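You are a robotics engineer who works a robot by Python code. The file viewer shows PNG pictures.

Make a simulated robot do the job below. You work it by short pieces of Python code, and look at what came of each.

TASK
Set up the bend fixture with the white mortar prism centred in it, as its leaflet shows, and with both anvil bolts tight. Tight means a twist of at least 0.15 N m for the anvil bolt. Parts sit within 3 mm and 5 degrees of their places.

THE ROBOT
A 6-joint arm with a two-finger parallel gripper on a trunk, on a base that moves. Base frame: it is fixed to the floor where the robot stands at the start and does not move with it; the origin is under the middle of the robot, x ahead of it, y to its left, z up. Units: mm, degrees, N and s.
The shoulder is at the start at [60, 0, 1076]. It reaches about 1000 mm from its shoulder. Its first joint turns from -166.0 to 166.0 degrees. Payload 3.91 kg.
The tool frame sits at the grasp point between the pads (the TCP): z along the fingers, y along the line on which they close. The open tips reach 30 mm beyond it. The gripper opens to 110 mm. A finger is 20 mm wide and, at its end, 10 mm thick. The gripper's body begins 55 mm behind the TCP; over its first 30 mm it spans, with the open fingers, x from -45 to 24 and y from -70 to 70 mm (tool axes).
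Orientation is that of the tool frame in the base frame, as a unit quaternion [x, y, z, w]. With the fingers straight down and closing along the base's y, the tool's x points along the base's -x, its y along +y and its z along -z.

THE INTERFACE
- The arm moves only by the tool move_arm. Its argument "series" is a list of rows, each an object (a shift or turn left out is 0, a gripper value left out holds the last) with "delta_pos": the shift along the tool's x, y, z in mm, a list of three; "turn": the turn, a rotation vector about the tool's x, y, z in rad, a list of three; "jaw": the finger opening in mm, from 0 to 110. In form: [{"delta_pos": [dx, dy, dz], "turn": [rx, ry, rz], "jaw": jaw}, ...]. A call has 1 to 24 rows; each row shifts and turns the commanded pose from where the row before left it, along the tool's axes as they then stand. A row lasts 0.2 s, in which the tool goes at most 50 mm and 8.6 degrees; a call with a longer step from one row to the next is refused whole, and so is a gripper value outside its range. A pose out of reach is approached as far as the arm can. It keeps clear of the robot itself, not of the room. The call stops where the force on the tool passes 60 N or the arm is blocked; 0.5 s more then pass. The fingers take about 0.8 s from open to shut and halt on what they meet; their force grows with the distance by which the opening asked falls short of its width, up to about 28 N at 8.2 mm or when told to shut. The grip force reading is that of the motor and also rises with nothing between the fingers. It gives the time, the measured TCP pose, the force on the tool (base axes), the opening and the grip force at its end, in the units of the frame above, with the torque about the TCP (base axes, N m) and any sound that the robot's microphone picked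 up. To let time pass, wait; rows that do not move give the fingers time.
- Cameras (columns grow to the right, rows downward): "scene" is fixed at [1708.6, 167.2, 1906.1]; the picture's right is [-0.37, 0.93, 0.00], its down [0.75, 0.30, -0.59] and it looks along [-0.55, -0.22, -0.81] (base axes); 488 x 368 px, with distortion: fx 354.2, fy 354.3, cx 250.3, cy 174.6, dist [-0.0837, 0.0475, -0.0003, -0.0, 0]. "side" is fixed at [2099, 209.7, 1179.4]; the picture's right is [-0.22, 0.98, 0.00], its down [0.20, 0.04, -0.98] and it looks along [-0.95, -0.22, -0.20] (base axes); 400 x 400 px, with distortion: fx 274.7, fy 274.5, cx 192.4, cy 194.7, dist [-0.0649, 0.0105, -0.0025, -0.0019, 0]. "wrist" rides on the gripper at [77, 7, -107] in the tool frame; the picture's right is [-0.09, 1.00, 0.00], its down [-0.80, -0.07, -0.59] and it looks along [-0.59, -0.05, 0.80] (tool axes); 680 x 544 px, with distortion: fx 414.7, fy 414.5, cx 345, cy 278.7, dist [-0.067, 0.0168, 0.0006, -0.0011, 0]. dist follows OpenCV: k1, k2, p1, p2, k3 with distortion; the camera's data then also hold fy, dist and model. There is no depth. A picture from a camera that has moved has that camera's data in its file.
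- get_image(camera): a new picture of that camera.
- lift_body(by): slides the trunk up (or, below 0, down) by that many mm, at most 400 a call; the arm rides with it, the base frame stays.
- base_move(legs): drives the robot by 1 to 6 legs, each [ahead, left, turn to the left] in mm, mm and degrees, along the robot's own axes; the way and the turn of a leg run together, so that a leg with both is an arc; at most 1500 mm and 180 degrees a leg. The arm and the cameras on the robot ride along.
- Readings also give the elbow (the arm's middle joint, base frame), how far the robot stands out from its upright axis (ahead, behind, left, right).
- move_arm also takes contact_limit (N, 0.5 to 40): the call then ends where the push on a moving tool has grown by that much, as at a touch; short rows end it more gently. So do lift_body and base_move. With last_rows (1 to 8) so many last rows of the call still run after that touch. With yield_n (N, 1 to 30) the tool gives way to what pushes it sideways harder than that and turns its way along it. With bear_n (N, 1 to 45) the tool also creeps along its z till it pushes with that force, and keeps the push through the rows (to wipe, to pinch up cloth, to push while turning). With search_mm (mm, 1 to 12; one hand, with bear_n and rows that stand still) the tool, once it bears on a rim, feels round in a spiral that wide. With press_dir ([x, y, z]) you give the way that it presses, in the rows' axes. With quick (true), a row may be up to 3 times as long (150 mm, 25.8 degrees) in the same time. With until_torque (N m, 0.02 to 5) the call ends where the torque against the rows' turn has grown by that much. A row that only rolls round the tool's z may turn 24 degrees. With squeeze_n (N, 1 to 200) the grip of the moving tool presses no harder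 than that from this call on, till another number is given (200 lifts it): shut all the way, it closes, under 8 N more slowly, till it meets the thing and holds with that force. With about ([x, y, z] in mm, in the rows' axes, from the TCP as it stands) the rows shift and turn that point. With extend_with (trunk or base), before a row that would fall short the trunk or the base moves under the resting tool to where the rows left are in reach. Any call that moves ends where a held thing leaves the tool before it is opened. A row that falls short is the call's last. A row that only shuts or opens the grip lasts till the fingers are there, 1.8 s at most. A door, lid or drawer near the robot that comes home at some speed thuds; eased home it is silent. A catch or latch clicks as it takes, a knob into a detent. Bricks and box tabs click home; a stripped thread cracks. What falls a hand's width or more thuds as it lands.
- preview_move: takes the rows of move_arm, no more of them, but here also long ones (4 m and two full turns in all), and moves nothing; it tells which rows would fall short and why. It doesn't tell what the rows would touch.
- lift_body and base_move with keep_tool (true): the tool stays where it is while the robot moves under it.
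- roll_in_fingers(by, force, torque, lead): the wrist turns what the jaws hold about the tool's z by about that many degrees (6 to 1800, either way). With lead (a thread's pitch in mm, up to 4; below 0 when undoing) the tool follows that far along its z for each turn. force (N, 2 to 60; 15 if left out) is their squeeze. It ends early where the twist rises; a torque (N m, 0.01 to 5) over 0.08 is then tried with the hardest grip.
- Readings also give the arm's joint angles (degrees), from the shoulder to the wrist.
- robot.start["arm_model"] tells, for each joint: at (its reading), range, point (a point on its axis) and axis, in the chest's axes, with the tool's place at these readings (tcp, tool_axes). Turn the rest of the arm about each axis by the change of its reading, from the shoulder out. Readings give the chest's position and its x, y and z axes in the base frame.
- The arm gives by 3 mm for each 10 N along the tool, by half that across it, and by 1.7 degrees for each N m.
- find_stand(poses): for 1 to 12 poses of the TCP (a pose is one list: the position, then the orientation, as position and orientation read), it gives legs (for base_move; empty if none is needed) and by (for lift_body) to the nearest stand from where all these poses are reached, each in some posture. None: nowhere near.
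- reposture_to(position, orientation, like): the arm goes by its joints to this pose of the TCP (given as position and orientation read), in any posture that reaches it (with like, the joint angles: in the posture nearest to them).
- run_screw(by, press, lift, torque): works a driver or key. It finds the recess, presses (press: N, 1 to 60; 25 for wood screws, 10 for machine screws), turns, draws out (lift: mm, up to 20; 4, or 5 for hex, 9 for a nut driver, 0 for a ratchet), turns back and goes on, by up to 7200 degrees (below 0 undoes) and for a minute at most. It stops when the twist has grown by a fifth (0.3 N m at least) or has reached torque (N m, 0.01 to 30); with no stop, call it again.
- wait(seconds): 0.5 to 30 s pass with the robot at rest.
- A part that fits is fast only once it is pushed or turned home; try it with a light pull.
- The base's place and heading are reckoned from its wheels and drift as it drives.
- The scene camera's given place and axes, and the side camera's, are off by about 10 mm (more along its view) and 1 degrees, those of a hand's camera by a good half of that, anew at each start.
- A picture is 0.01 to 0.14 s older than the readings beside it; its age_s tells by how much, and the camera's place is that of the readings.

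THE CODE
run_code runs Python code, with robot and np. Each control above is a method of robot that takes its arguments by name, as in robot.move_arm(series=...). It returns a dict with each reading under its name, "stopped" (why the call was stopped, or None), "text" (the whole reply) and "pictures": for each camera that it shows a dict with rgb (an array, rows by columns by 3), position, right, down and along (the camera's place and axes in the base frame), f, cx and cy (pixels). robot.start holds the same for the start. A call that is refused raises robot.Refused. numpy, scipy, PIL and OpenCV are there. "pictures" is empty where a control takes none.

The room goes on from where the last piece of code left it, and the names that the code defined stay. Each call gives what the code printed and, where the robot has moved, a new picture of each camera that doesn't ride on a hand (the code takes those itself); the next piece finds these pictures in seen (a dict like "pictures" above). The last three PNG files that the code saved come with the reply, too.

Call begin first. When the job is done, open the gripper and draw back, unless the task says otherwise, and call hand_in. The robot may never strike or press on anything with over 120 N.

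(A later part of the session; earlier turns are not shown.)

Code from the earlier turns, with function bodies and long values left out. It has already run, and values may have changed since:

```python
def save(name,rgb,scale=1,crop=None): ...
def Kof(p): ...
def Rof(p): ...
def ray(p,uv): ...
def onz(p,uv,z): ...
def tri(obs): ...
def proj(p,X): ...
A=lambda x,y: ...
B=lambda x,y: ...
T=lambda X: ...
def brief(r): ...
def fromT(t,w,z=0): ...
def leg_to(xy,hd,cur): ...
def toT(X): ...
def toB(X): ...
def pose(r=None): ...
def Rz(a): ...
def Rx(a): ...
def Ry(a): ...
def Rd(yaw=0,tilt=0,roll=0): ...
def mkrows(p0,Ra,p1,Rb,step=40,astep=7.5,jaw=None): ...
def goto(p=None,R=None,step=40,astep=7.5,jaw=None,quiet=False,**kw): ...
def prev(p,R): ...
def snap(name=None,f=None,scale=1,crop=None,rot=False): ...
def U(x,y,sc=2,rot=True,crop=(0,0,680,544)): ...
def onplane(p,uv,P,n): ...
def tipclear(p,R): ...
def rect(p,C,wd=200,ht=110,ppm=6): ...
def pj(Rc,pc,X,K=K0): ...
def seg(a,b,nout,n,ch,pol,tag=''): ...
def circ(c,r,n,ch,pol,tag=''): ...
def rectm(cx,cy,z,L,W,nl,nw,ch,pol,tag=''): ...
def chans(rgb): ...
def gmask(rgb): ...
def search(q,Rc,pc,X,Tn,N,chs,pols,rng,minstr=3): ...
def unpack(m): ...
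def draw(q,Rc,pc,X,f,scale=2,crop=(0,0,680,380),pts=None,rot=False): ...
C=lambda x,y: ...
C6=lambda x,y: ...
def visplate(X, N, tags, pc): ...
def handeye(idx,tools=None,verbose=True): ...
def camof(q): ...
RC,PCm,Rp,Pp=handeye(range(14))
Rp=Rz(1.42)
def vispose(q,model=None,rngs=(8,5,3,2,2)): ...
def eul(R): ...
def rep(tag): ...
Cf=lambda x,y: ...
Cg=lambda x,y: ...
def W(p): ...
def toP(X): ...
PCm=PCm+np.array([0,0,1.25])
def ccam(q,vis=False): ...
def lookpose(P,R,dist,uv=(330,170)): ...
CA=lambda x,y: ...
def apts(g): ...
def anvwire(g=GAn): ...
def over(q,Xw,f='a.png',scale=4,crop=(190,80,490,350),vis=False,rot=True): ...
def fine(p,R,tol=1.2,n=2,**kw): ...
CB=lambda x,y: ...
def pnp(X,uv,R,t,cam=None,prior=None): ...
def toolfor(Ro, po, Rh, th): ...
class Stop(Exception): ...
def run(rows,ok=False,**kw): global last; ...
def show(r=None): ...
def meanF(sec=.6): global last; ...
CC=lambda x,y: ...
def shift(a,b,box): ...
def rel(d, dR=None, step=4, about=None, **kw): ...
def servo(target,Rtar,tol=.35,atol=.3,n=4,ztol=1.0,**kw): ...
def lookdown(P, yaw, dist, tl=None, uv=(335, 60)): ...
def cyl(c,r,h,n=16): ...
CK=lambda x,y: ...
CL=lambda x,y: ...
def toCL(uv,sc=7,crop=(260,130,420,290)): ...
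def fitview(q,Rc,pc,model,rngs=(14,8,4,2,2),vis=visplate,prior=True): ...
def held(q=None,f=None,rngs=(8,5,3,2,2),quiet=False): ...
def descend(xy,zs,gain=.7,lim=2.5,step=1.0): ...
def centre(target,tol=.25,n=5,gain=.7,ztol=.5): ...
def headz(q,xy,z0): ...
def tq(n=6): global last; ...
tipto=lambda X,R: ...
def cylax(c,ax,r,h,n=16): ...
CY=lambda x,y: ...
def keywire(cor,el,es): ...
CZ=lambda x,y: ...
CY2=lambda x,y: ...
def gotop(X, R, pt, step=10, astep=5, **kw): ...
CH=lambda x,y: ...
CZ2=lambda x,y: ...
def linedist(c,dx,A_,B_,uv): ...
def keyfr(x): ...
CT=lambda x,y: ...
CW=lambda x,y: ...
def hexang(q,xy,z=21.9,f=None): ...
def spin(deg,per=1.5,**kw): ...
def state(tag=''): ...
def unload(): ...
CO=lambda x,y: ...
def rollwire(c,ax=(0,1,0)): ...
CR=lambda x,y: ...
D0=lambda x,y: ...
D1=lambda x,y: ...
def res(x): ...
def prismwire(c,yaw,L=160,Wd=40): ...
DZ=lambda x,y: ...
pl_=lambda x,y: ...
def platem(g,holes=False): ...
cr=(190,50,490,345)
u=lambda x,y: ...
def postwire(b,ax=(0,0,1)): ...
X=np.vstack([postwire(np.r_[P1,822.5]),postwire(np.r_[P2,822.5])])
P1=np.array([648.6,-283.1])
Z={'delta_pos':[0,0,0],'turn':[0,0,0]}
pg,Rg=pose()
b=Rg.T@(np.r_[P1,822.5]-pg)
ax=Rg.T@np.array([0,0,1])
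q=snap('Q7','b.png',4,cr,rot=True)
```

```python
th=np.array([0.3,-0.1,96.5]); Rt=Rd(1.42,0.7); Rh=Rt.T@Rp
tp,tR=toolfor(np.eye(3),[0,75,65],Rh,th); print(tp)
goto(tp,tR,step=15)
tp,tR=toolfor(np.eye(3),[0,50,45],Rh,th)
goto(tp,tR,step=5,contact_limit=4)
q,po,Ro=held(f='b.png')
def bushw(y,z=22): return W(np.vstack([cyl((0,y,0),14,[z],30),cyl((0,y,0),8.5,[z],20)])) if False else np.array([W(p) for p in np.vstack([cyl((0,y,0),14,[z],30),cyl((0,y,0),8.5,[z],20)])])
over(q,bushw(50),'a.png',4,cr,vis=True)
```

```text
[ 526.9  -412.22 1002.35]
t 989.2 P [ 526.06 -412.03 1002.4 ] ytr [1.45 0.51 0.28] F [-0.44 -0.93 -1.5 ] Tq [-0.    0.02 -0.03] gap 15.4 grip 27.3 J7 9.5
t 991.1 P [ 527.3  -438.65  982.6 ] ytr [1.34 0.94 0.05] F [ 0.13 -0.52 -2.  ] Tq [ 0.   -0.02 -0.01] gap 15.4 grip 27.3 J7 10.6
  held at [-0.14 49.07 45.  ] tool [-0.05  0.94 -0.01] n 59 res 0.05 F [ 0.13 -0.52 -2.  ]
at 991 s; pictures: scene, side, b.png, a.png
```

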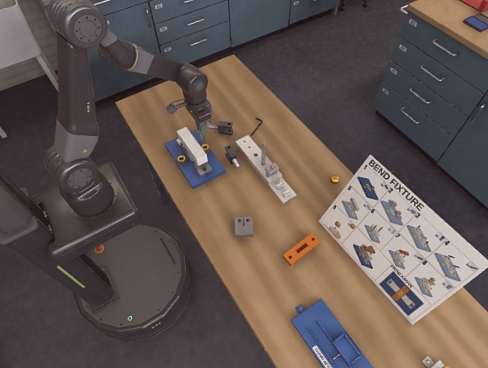

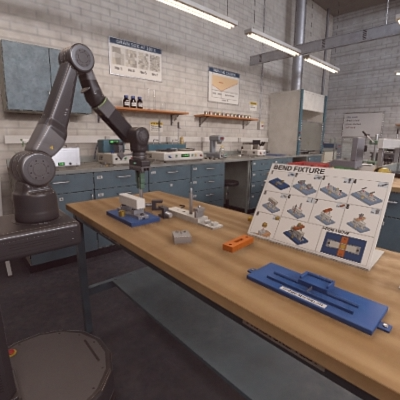

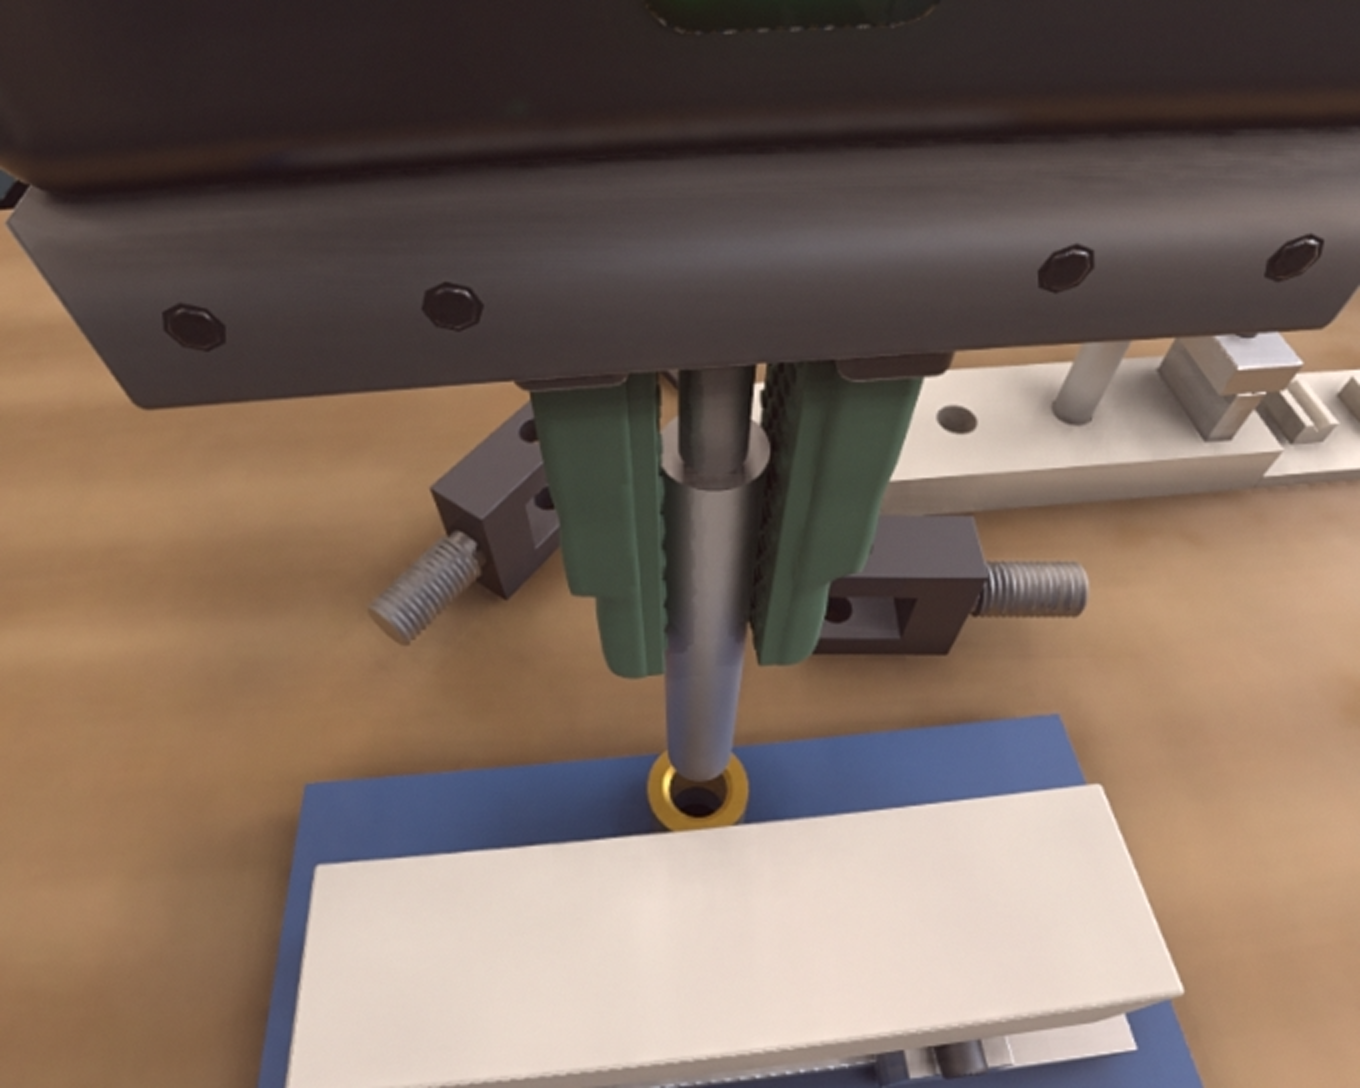

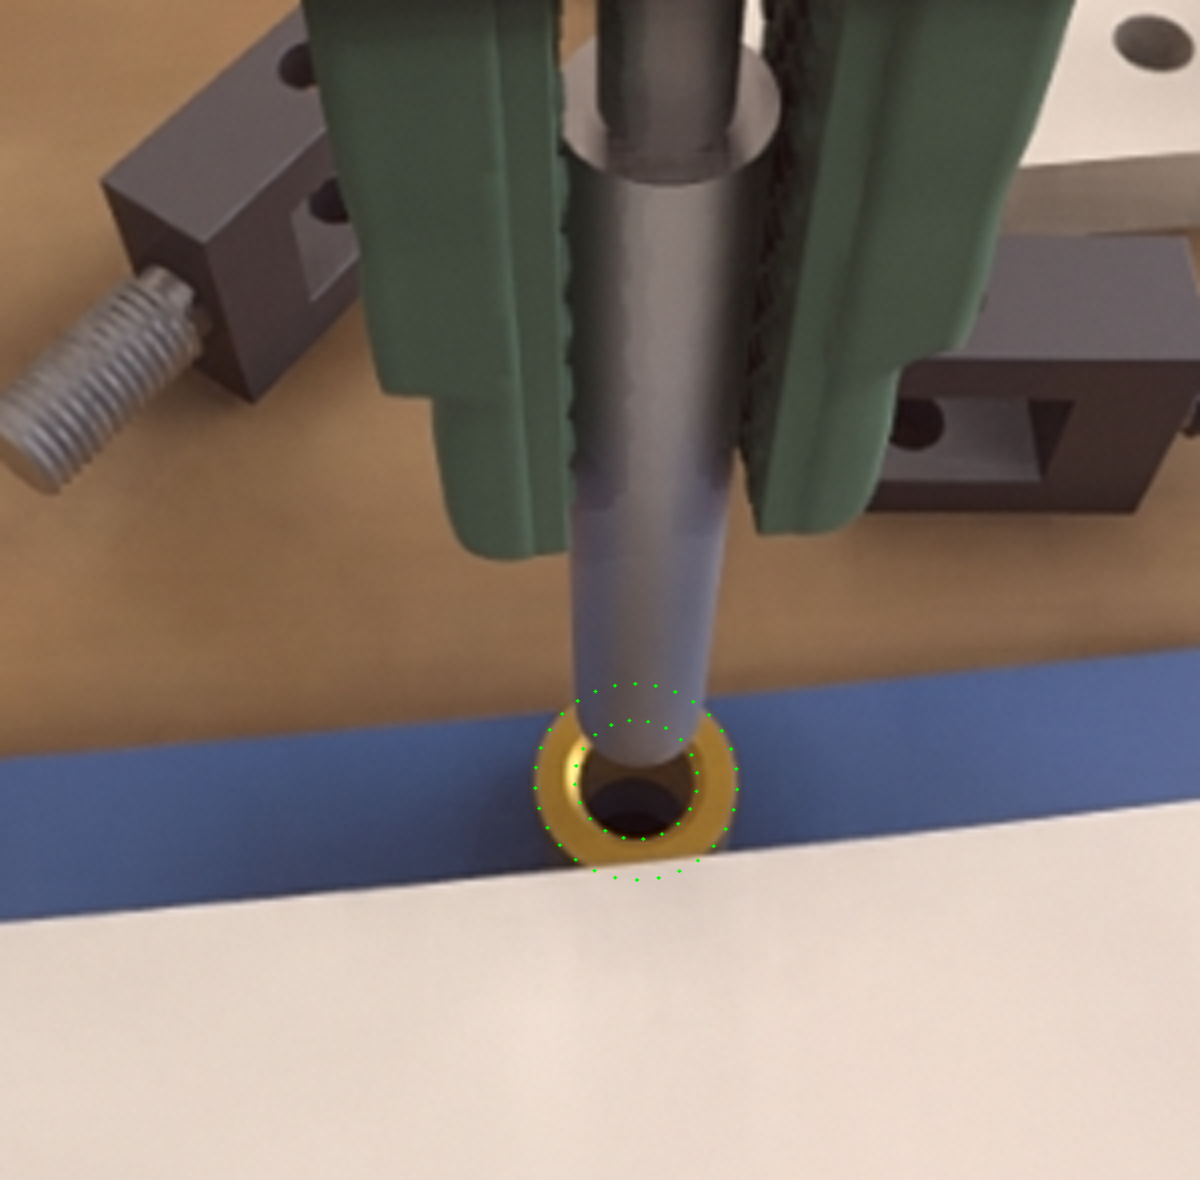

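```python
q,po,Ro=descend((0,50),[34,26,20,14],lim=3,step=1.5)
over(q,bushw(50),'a.png',4,cr,vis=True); show()
```

```text
held at [-0.13 49.07 45.  ] tool [-0.04  0.94 -0.  ] n 58 res 0.07 F [ 0.13 -0.52 -2.  ]
  held at [ 0.16 50.49 33.92] tool [-0.    0.95  0.02] n 58 res 0.06 F [-0.15  0.38 -2.1 ]
  held at [-0.2  50.01 26.68] tool [-0.03  0.91  0.01] n 56 res 0.08 F [ 0.77  0.31 -2.4 ]
  held at [-0.81 49.89 19.26] tool [-0.06  0.83 -0.12] n 55 res 0.07 F [ 0.13 -0.52 -2.1 ]
touch: stopped in row 3: the force on the tool changed by as much a
F [ 0.27 -2.38 -1.83]
  held at [-0.32 49.66 18.34] tool [-0.04  0.57 -0.08] n 54 res 0.08 F [ 0.53 -2.95 -1.1 ]
t 997.6 P [ 526.83 -438.    956.4 ] ytr [1.45 0.58 0.06] F [ 0.53 -2.95 -1.1 ] Tq [-0.21 -0.03  0.02] gap 15.4 grip 27.7 J7 10.5
   >> ['mean force: [2.09, -1.18, -1.83]']
at 998 s; pictures: scene, side, a.png
```

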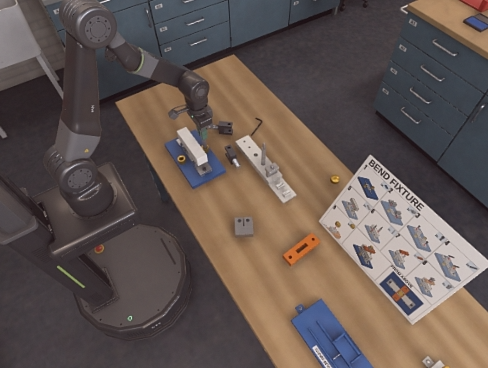

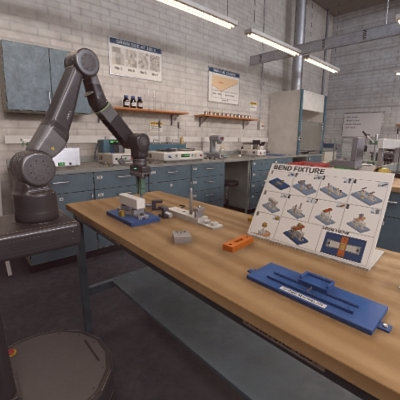

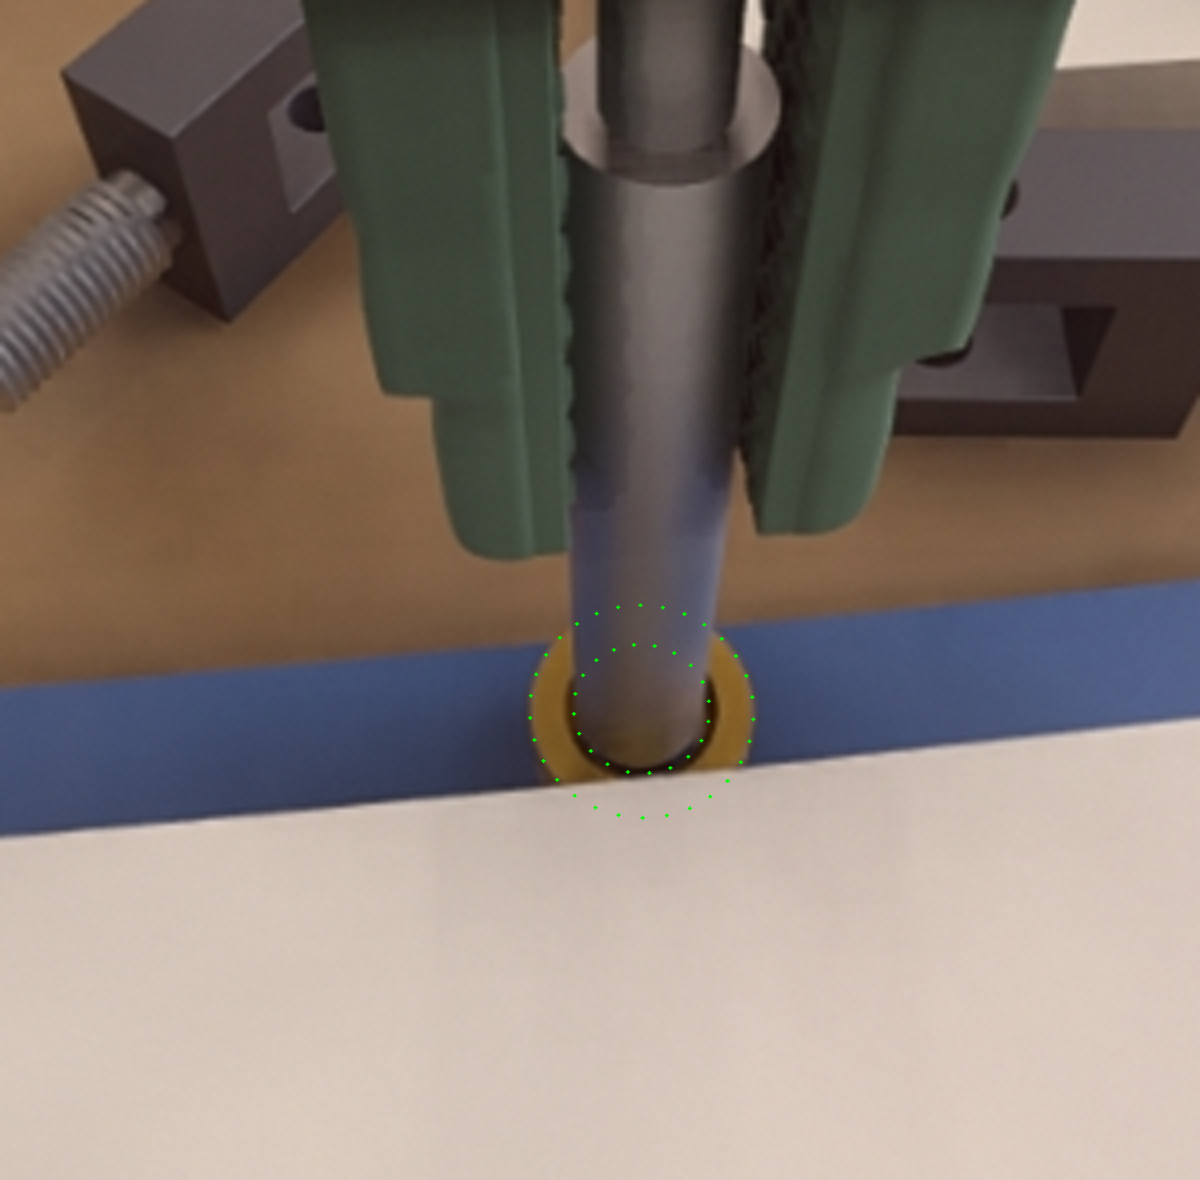

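```python
def sink(zs,lim=4,k=0.28,step=1.5):
    for z in zs:
        F=Rp.T@meanF(); q,po,Ro=held(quiet=True)
        d=np.r_[np.clip(F[:2]*k*(np.abs(F[:2])>0.6),-1,1),z-po[2]]
        print('at',po,'tool',eul(Ro@Rh.T),'F',F,'-> d',d)
        r=rel(d,step=step,contact_limit=lim,ok=True)
        if r['stopped']: print('   touch')
    F=Rp.T@meanF(); q,po,Ro=held(); print('F',F); return q,po,Ro
q,po,Ro=sink([17,13,8,3])
over(q,bushw(50),'a.png',4,cr,vis=True); show()
```

```text
at [-0.32 49.68 18.35] tool [-0.03  0.58 -0.06] F [ 0.08 -2.55 -1.35] -> d [ 0.   -0.71 -1.35]
at [-0.34 48.91 18.01] tool [-0.01  0.77  0.11] F [ 0.11 -1.09 -1.81] -> d [ 0.   -0.31 -5.01]
at [ 0.46 49.77 10.24] tool [-0.13  0.74 -0.21] F [-0.66 -0.38 -1.89] -> d [-0.18 -0.   -2.24]
at [-0.03 49.54  9.36] tool [-0.12  0.84 -0.42] F [ 1.49 -0.52 -1.63] -> d [ 0.42 -0.   -6.36]
  held at [-0.18 49.18  3.9 ] tool [-0.06  0.82 -0.07] n 44 res 0.07 F [ 0.29 -0.41 -1.9 ]
F [ 0.18 -1.09 -1.79]
t 1004.6 P [ 526.54 -438.46  941.9 ] ytr [ 1.34  0.87 -0.09] F [ 0.29 -0.41 -1.9 ] Tq [-0.1   0.02  0.03] gap 15.4 grip 27.8 J7 10.6
   >> ['mean force: [1.0, -0.47, -1.79]']
at 1005 s; pictures: scene, side, a.png
```

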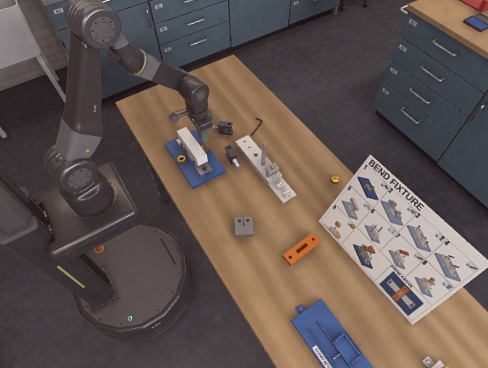

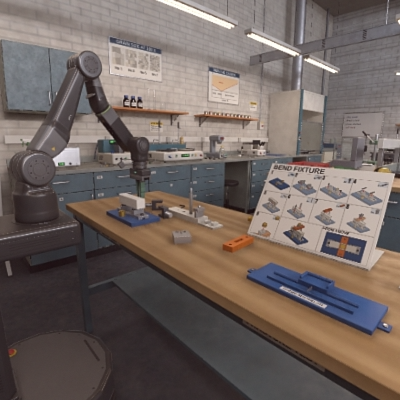

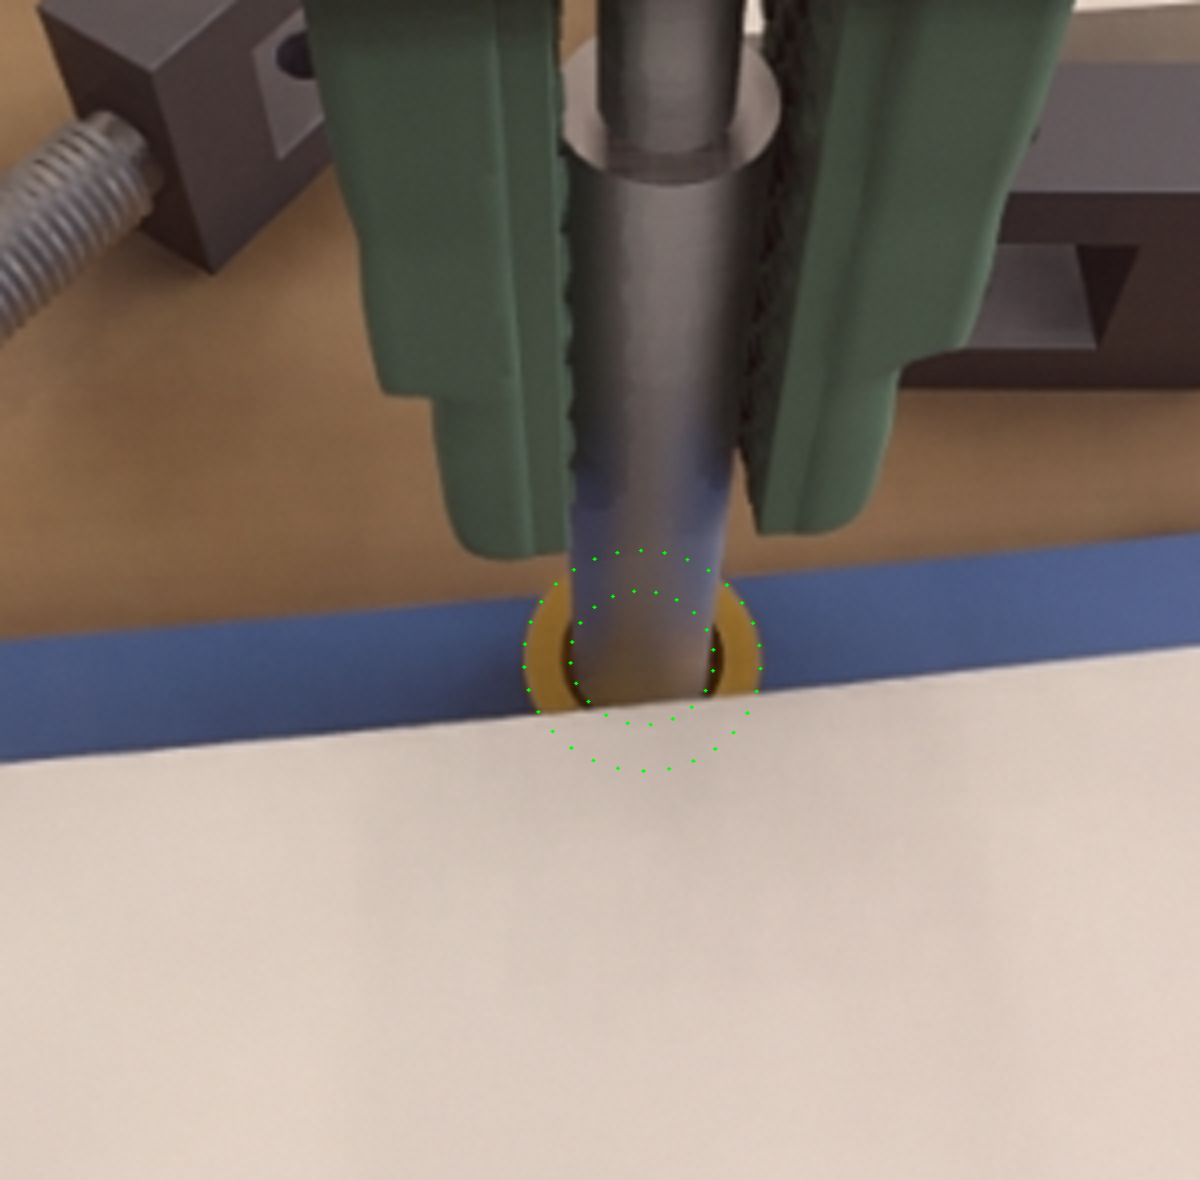

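```python
def sink(zs,lim=4,k=0.28,step=1.5):
    for z in zs:
        F=Rp.T@meanF(); q,po,Ro=held(quiet=True)
        d=np.r_[np.clip(F[:2]*k*(np.abs(F[:2])>0.6),-1,1),z-po[2]]
        print('at',po,'tool',eul(Ro@Rh.T),'F',F,'-> d',d)
        r=rel(d,step=step,contact_limit=lim,ok=True)
        if r['stopped']: print('   touch'); break
    F=Rp.T@meanF(); q,po,Ro=held(); print('F',F); return q,po,Ro
q,po,Ro=sink([-1,-5,-9,-13,-17,-21])
over(q,bushw(50),'a.png',4,cr,vis=True); show()
```

```text
at [-0.19 49.17  3.93] tool [-0.05  0.83 -0.06] F [ 0.22 -1.17 -2.05] -> d [ 0.   -0.33 -4.93]
at [ 0.2  49.19 -1.56] tool [-0.06  1.08 -0.02] F [-0.4   0.49 -2.02] -> d [-0.    0.   -3.44]
at [ 0.31 49.16 -3.8 ] tool [-0.04  0.58 -0.13] F [-1.54 -0.69 -1.74] -> d [-0.43 -0.19 -5.2 ]
   touch
  held at [ 0.21 49.23 -8.32] tool [0.07 1.04 0.08] n 32 res 0.06 F [-1.52  3.47 -4.4 ]
F [-1.47  2.72 -4.21]
t 1011.0 P [ 527.81 -438.16  929.4 ] ytr [1.56 1.05 0.09] F [-1.52  3.47 -4.4 ] Tq [ 0.05  0.12 -0.01] gap 15.4 grip 27.4 J7 10.4
   >> ['mean force: [-3.07, 0.33, -4.21]']
at 1011 s; pictures: scene, side, a.png
```

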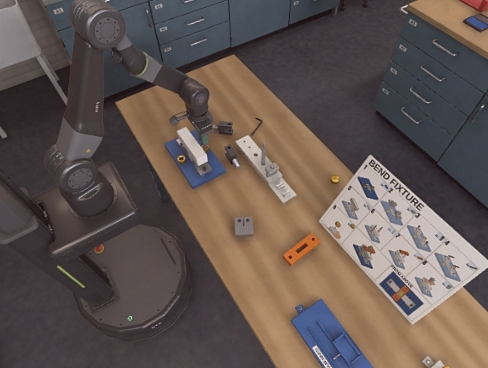

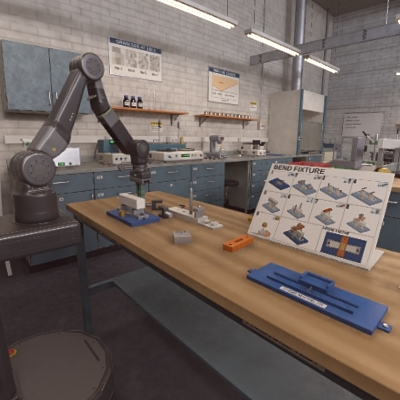

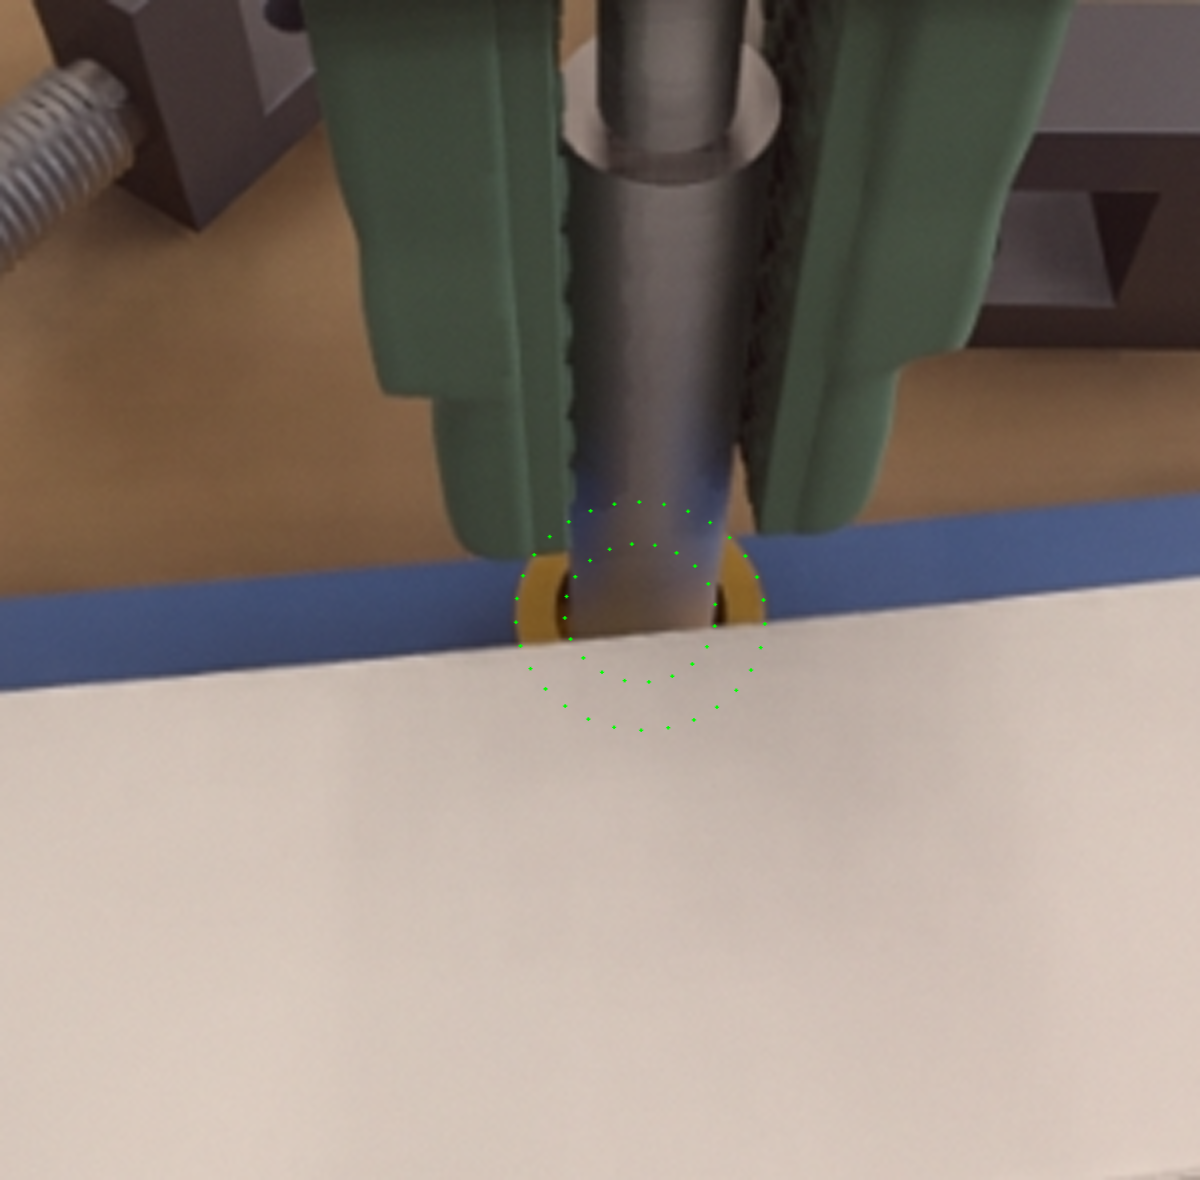

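```python
r=rel([-0.3,0,0],Rx(-0.5),about=np.array([0,0,82.]),contact_limit=6,ok=True)
print(Rp.T@meanF()); held()
q,po,Ro=sink([-11,-14,-17,-21],lim=5,k=.15)
over(q,bushw(50),'a.png',4,cr,vis=True); show()
```

```text
[-1.3   2.87 -1.9 ]
  held at [ 0.31 48.99 -7.34] tool [ 0.11  0.52 -0.11] n 35 res 0.08 F [-0.73  3.91 -1.1 ]
at [ 0.32 49.01 -7.36] tool [ 0.12  0.52 -0.12] F [-1.1   2.81 -2.02] -> d [-0.16  0.42 -3.64]
at [  0.29  49.   -11.94] tool [ 0.08  0.4  -0.14] F [-0.68  1.93 -1.52] -> d [-0.1   0.29 -2.06]
at [  0.08  48.92 -13.57] tool [ 0.06  0.29 -0.38] F [ 1.11  0.66 -2.08] -> d [ 0.17  0.1  -3.43]
at [  0.04  48.98 -15.53] tool [ 0.08  0.23 -0.38] F [1.79 0.21 1.95] -> d [ 0.27  0.   -5.47]
   touch
  held at [  0.03  49.06 -15.52] tool [ 0.06  0.23 -0.4 ] n 29 res 0.07 F [ 2.09 -0.34 -0.2 ]
F [ 1.49  0.04 -0.52]
t 1019.0 P [ 527.25 -437.21  922.6 ] ytr [ 1.45  0.25 -0.4 ] F [ 2.09 -0.34 -0.2 ] Tq [-0.01 -0.13  0.01] gap 15.4 grip 27.8 J7 11.0
   >> ['mean force: [0.81, 1.25, -0.52]']
at 1019 s; pictures: scene, side, a.png
```

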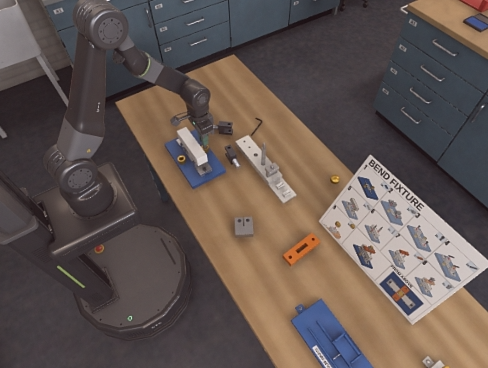

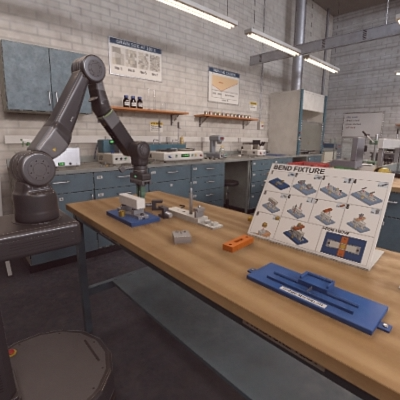

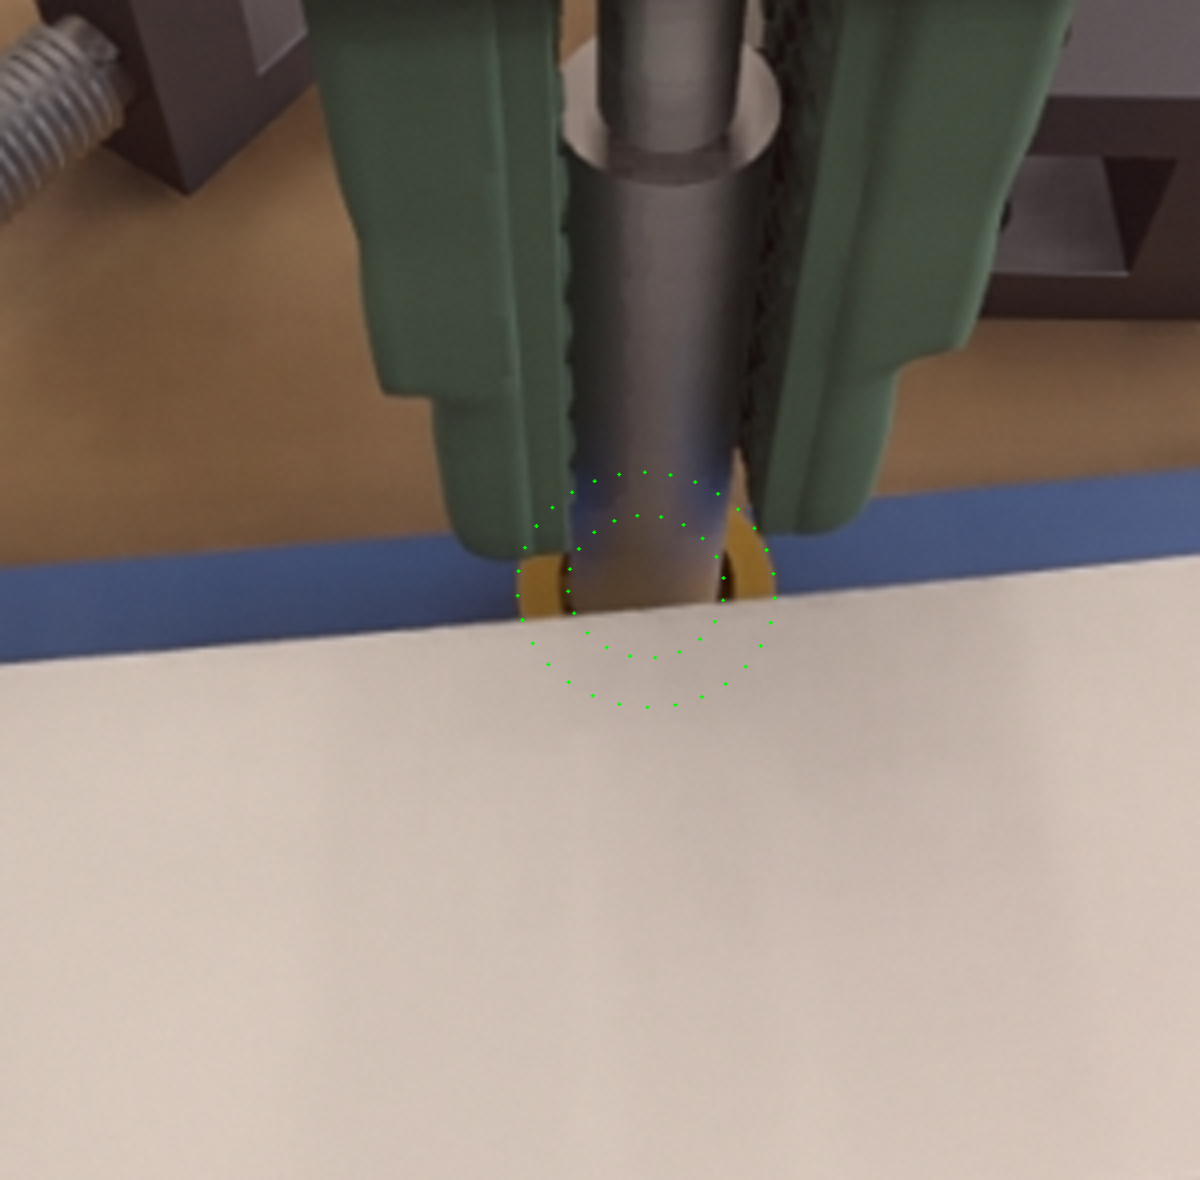

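```python
run([dict(Z,jaw=20)]); run([dict(Z,jaw=36)]); show()
q=snap('Q8'); over(q,bushw(50),'a.png',4,cr,vis=False)
rel([0,0,110],step=8,contact_limit=4); show()
q=snap('Q9','b.png',2,rot=True)
P2=np.array([698.6,-281.7])
goto(np.r_[P2,1030],Rd(1.4,0),step=25)
goto(np.r_[P2,975],Rd(1.4,0),step=10,contact_limit=4)
X=postwire(np.r_[P2,822.5])
q=snap('Q10'); over(q,X,'c.png',4,cr)
```

```text
t 1020.5 P [ 525.07 -439.15  921.5 ] ytr [ 1.45  0.36 -0.01] F [ 0.18  0.26 -0.7 ] Tq [-0.02 -0.01  0.  ] gap 35.5 grip 0.1 J7 10.4
   >> ['mean force: [0.1, -0.37, 0.28]']
t 1025.5 P [ 527.29 -438.29 1033.  ] ytr [ 1.45  0.36 -0.01] F [-0.69 -0.75  0.  ] Tq [-0.    0.02  0.01] gap 35.5 grip 0.0 J7 10.3
t 1028.0 P [ 697.71 -282.15 1031.2 ] ytr [ 1.56 -0.15 -0.29] F [-0.04  0.22 -0.2 ] Tq [ 0.02 -0.01 -0.02] gap 35.5 grip 0.1 J7 -9.1
t 1030.6 P [ 699.7  -281.32  975.3 ] ytr [1.19 0.   0.  ] F [ 0.23 -0.32  0.  ] Tq [ 0.01 -0.01 -0.01] gap 35.5 grip 0.2 J7 -9.1
at 1031 s; pictures: scene, side, a.png, b.png, c.png
```

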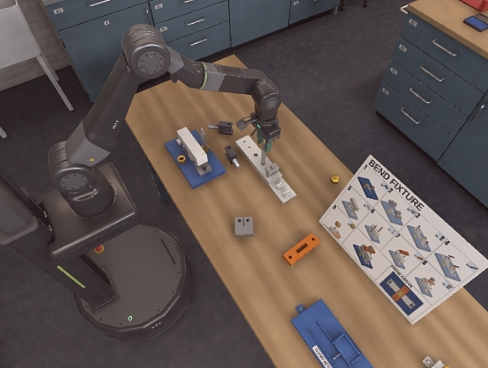

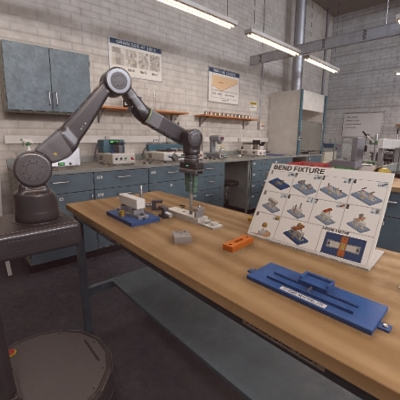

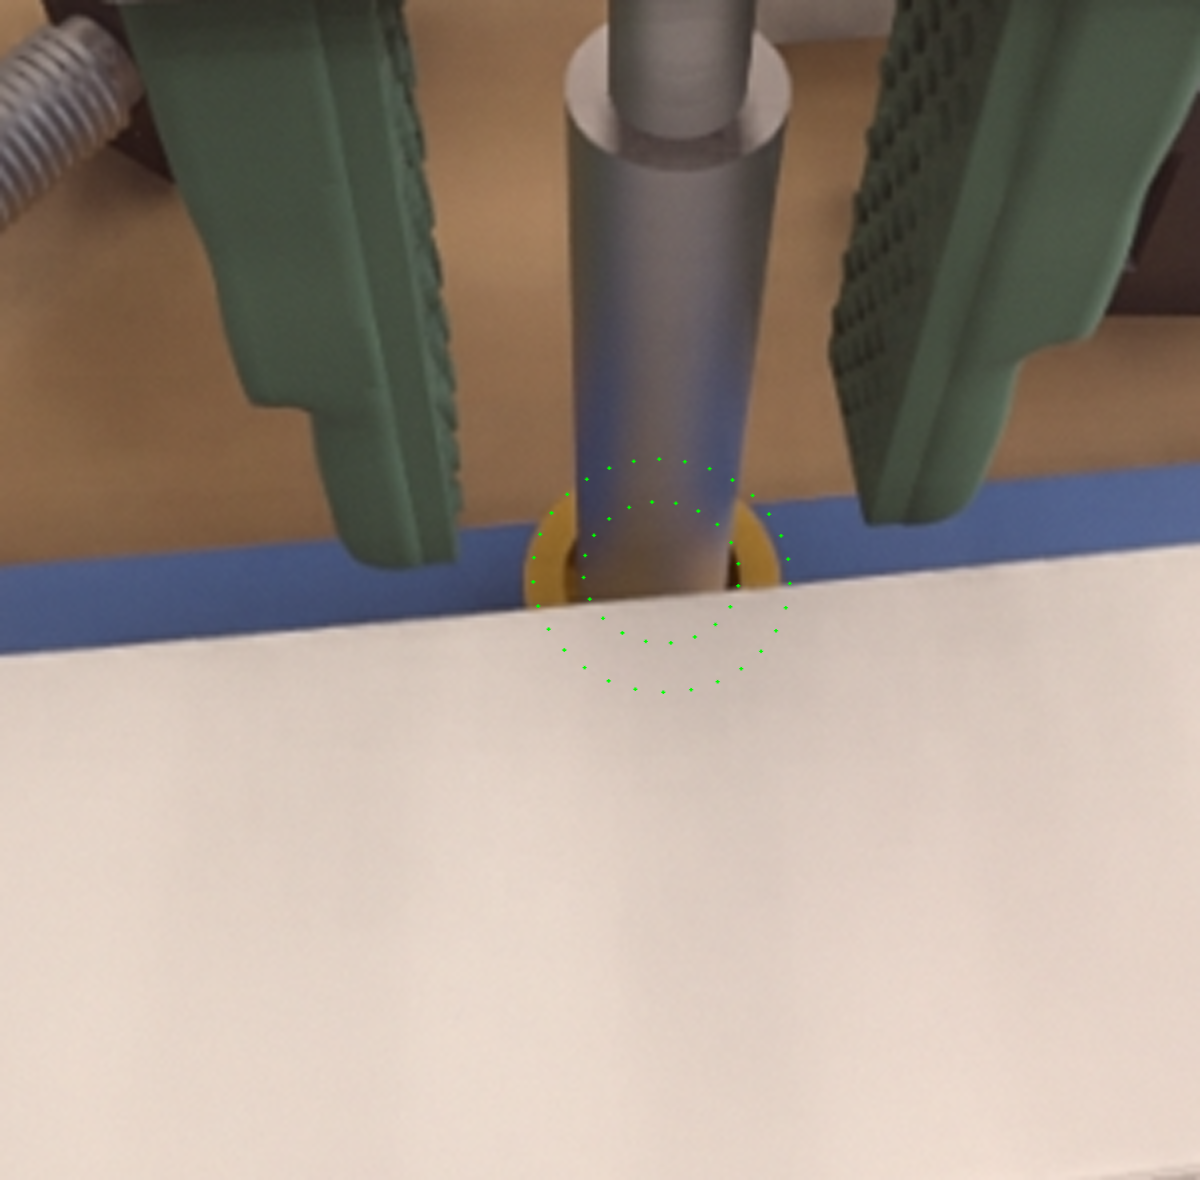

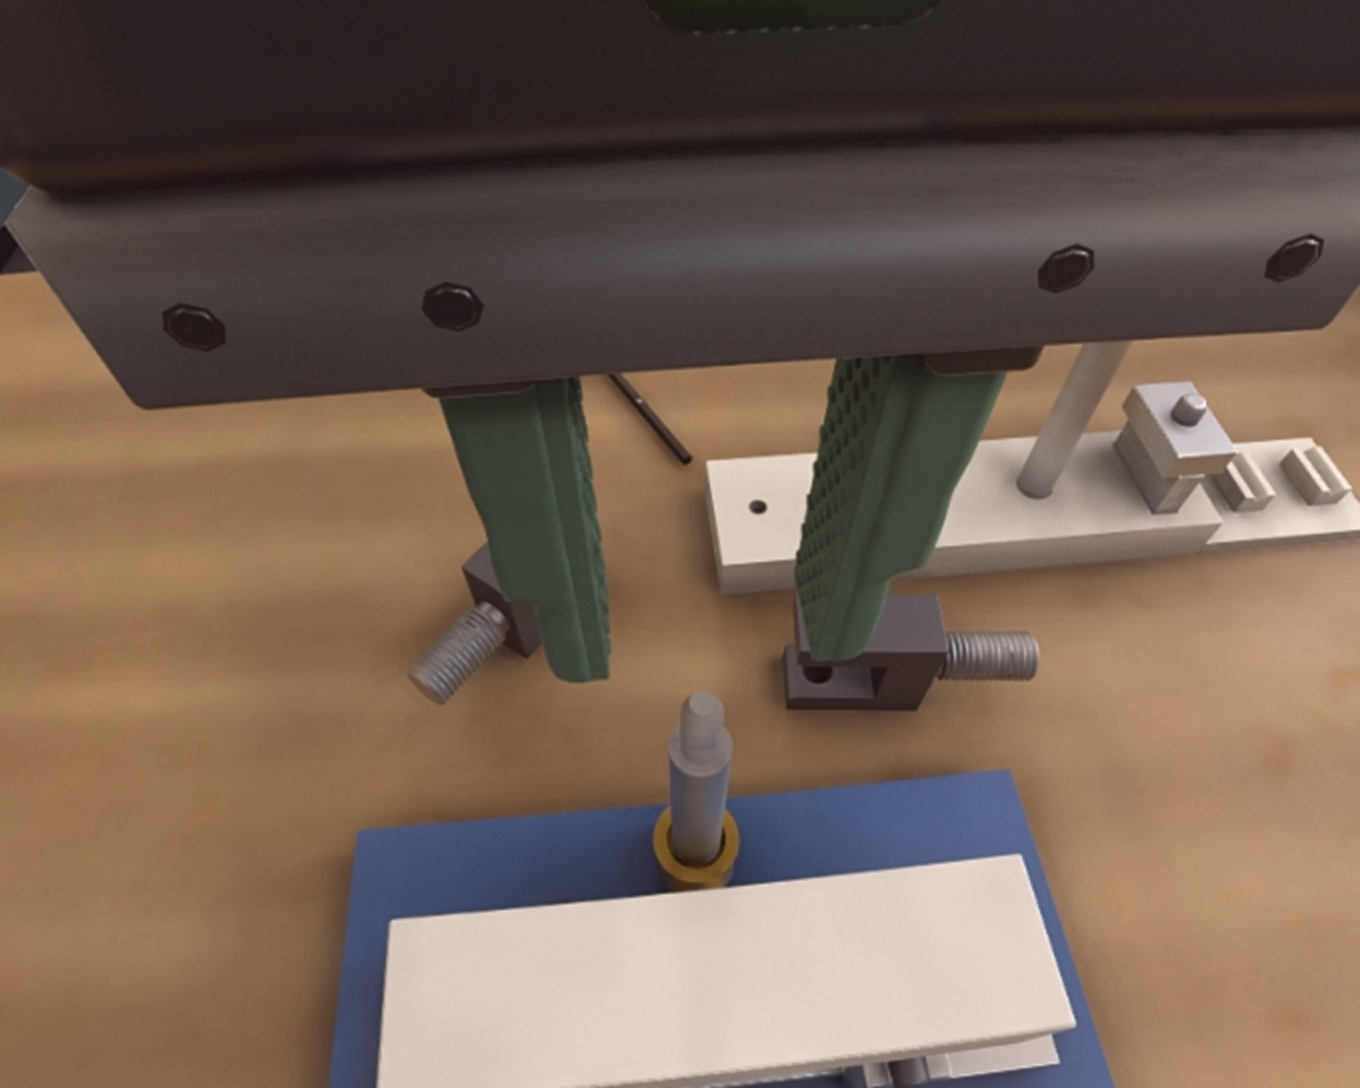

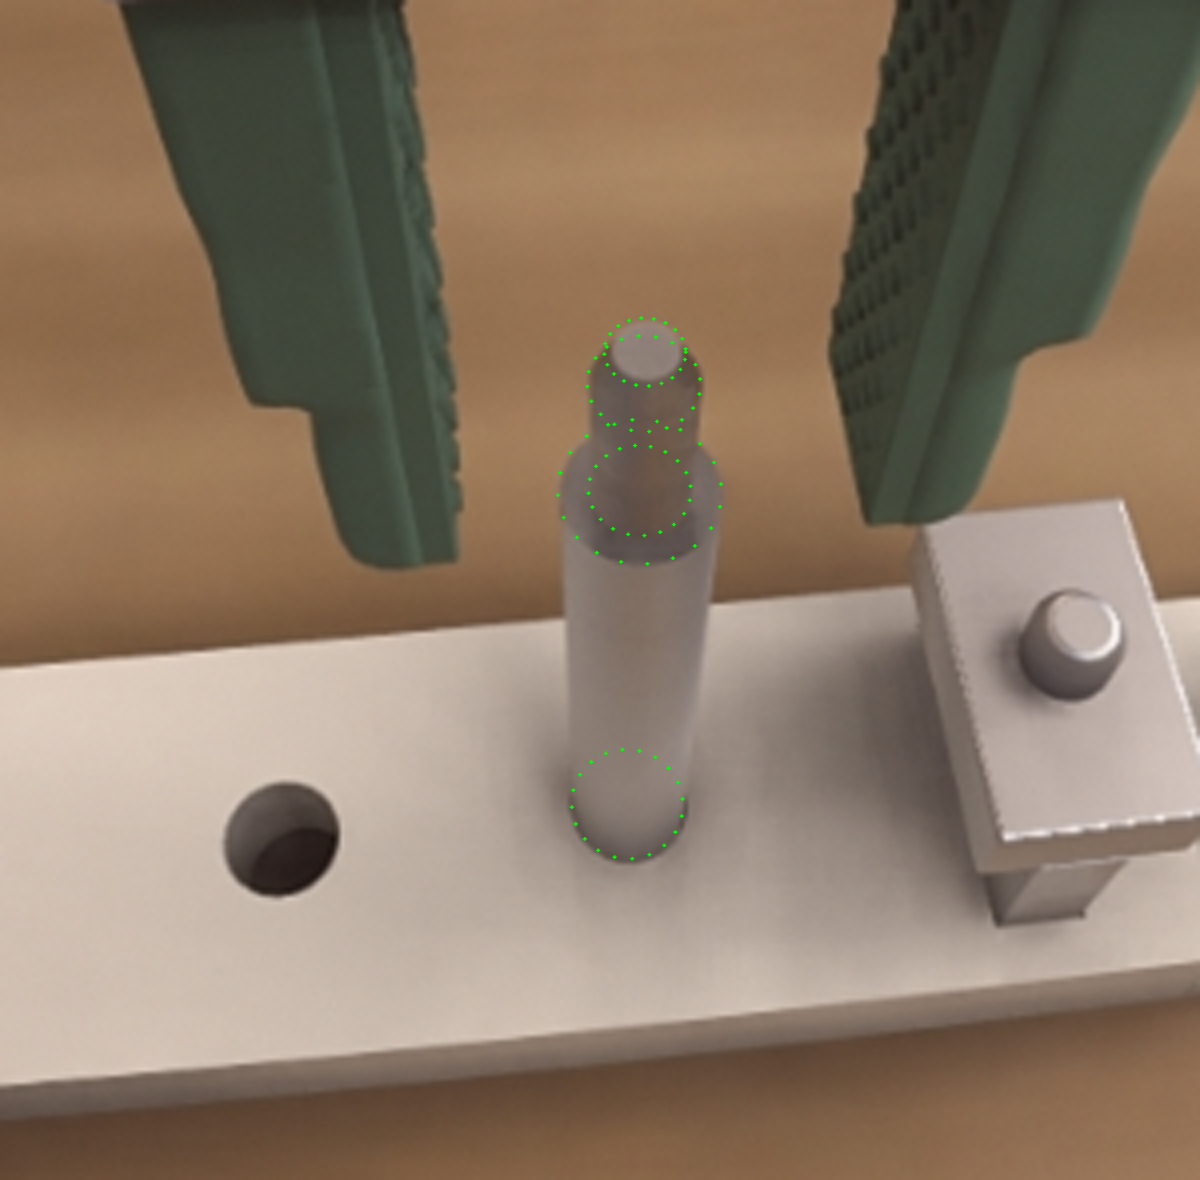

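```python
goto(np.r_[P2,920.5],Rd(1.4,0),step=6,contact_limit=4)
q=snap('Q11'); over(q,X,'a.png',4,cr); print(meanF())
```

```text
t 1033.4 P [ 699.36 -280.34  920.6 ] ytr [1.19 0.   0.  ] F [-0.66  1.25  0.  ] Tq [-0.   -0.01  0.02] gap 35.5 grip 0.0 J7 -9.1
[ 0.14 -0.09 -0.32]
at 1034 s; pictures: scene, side, a.png
```

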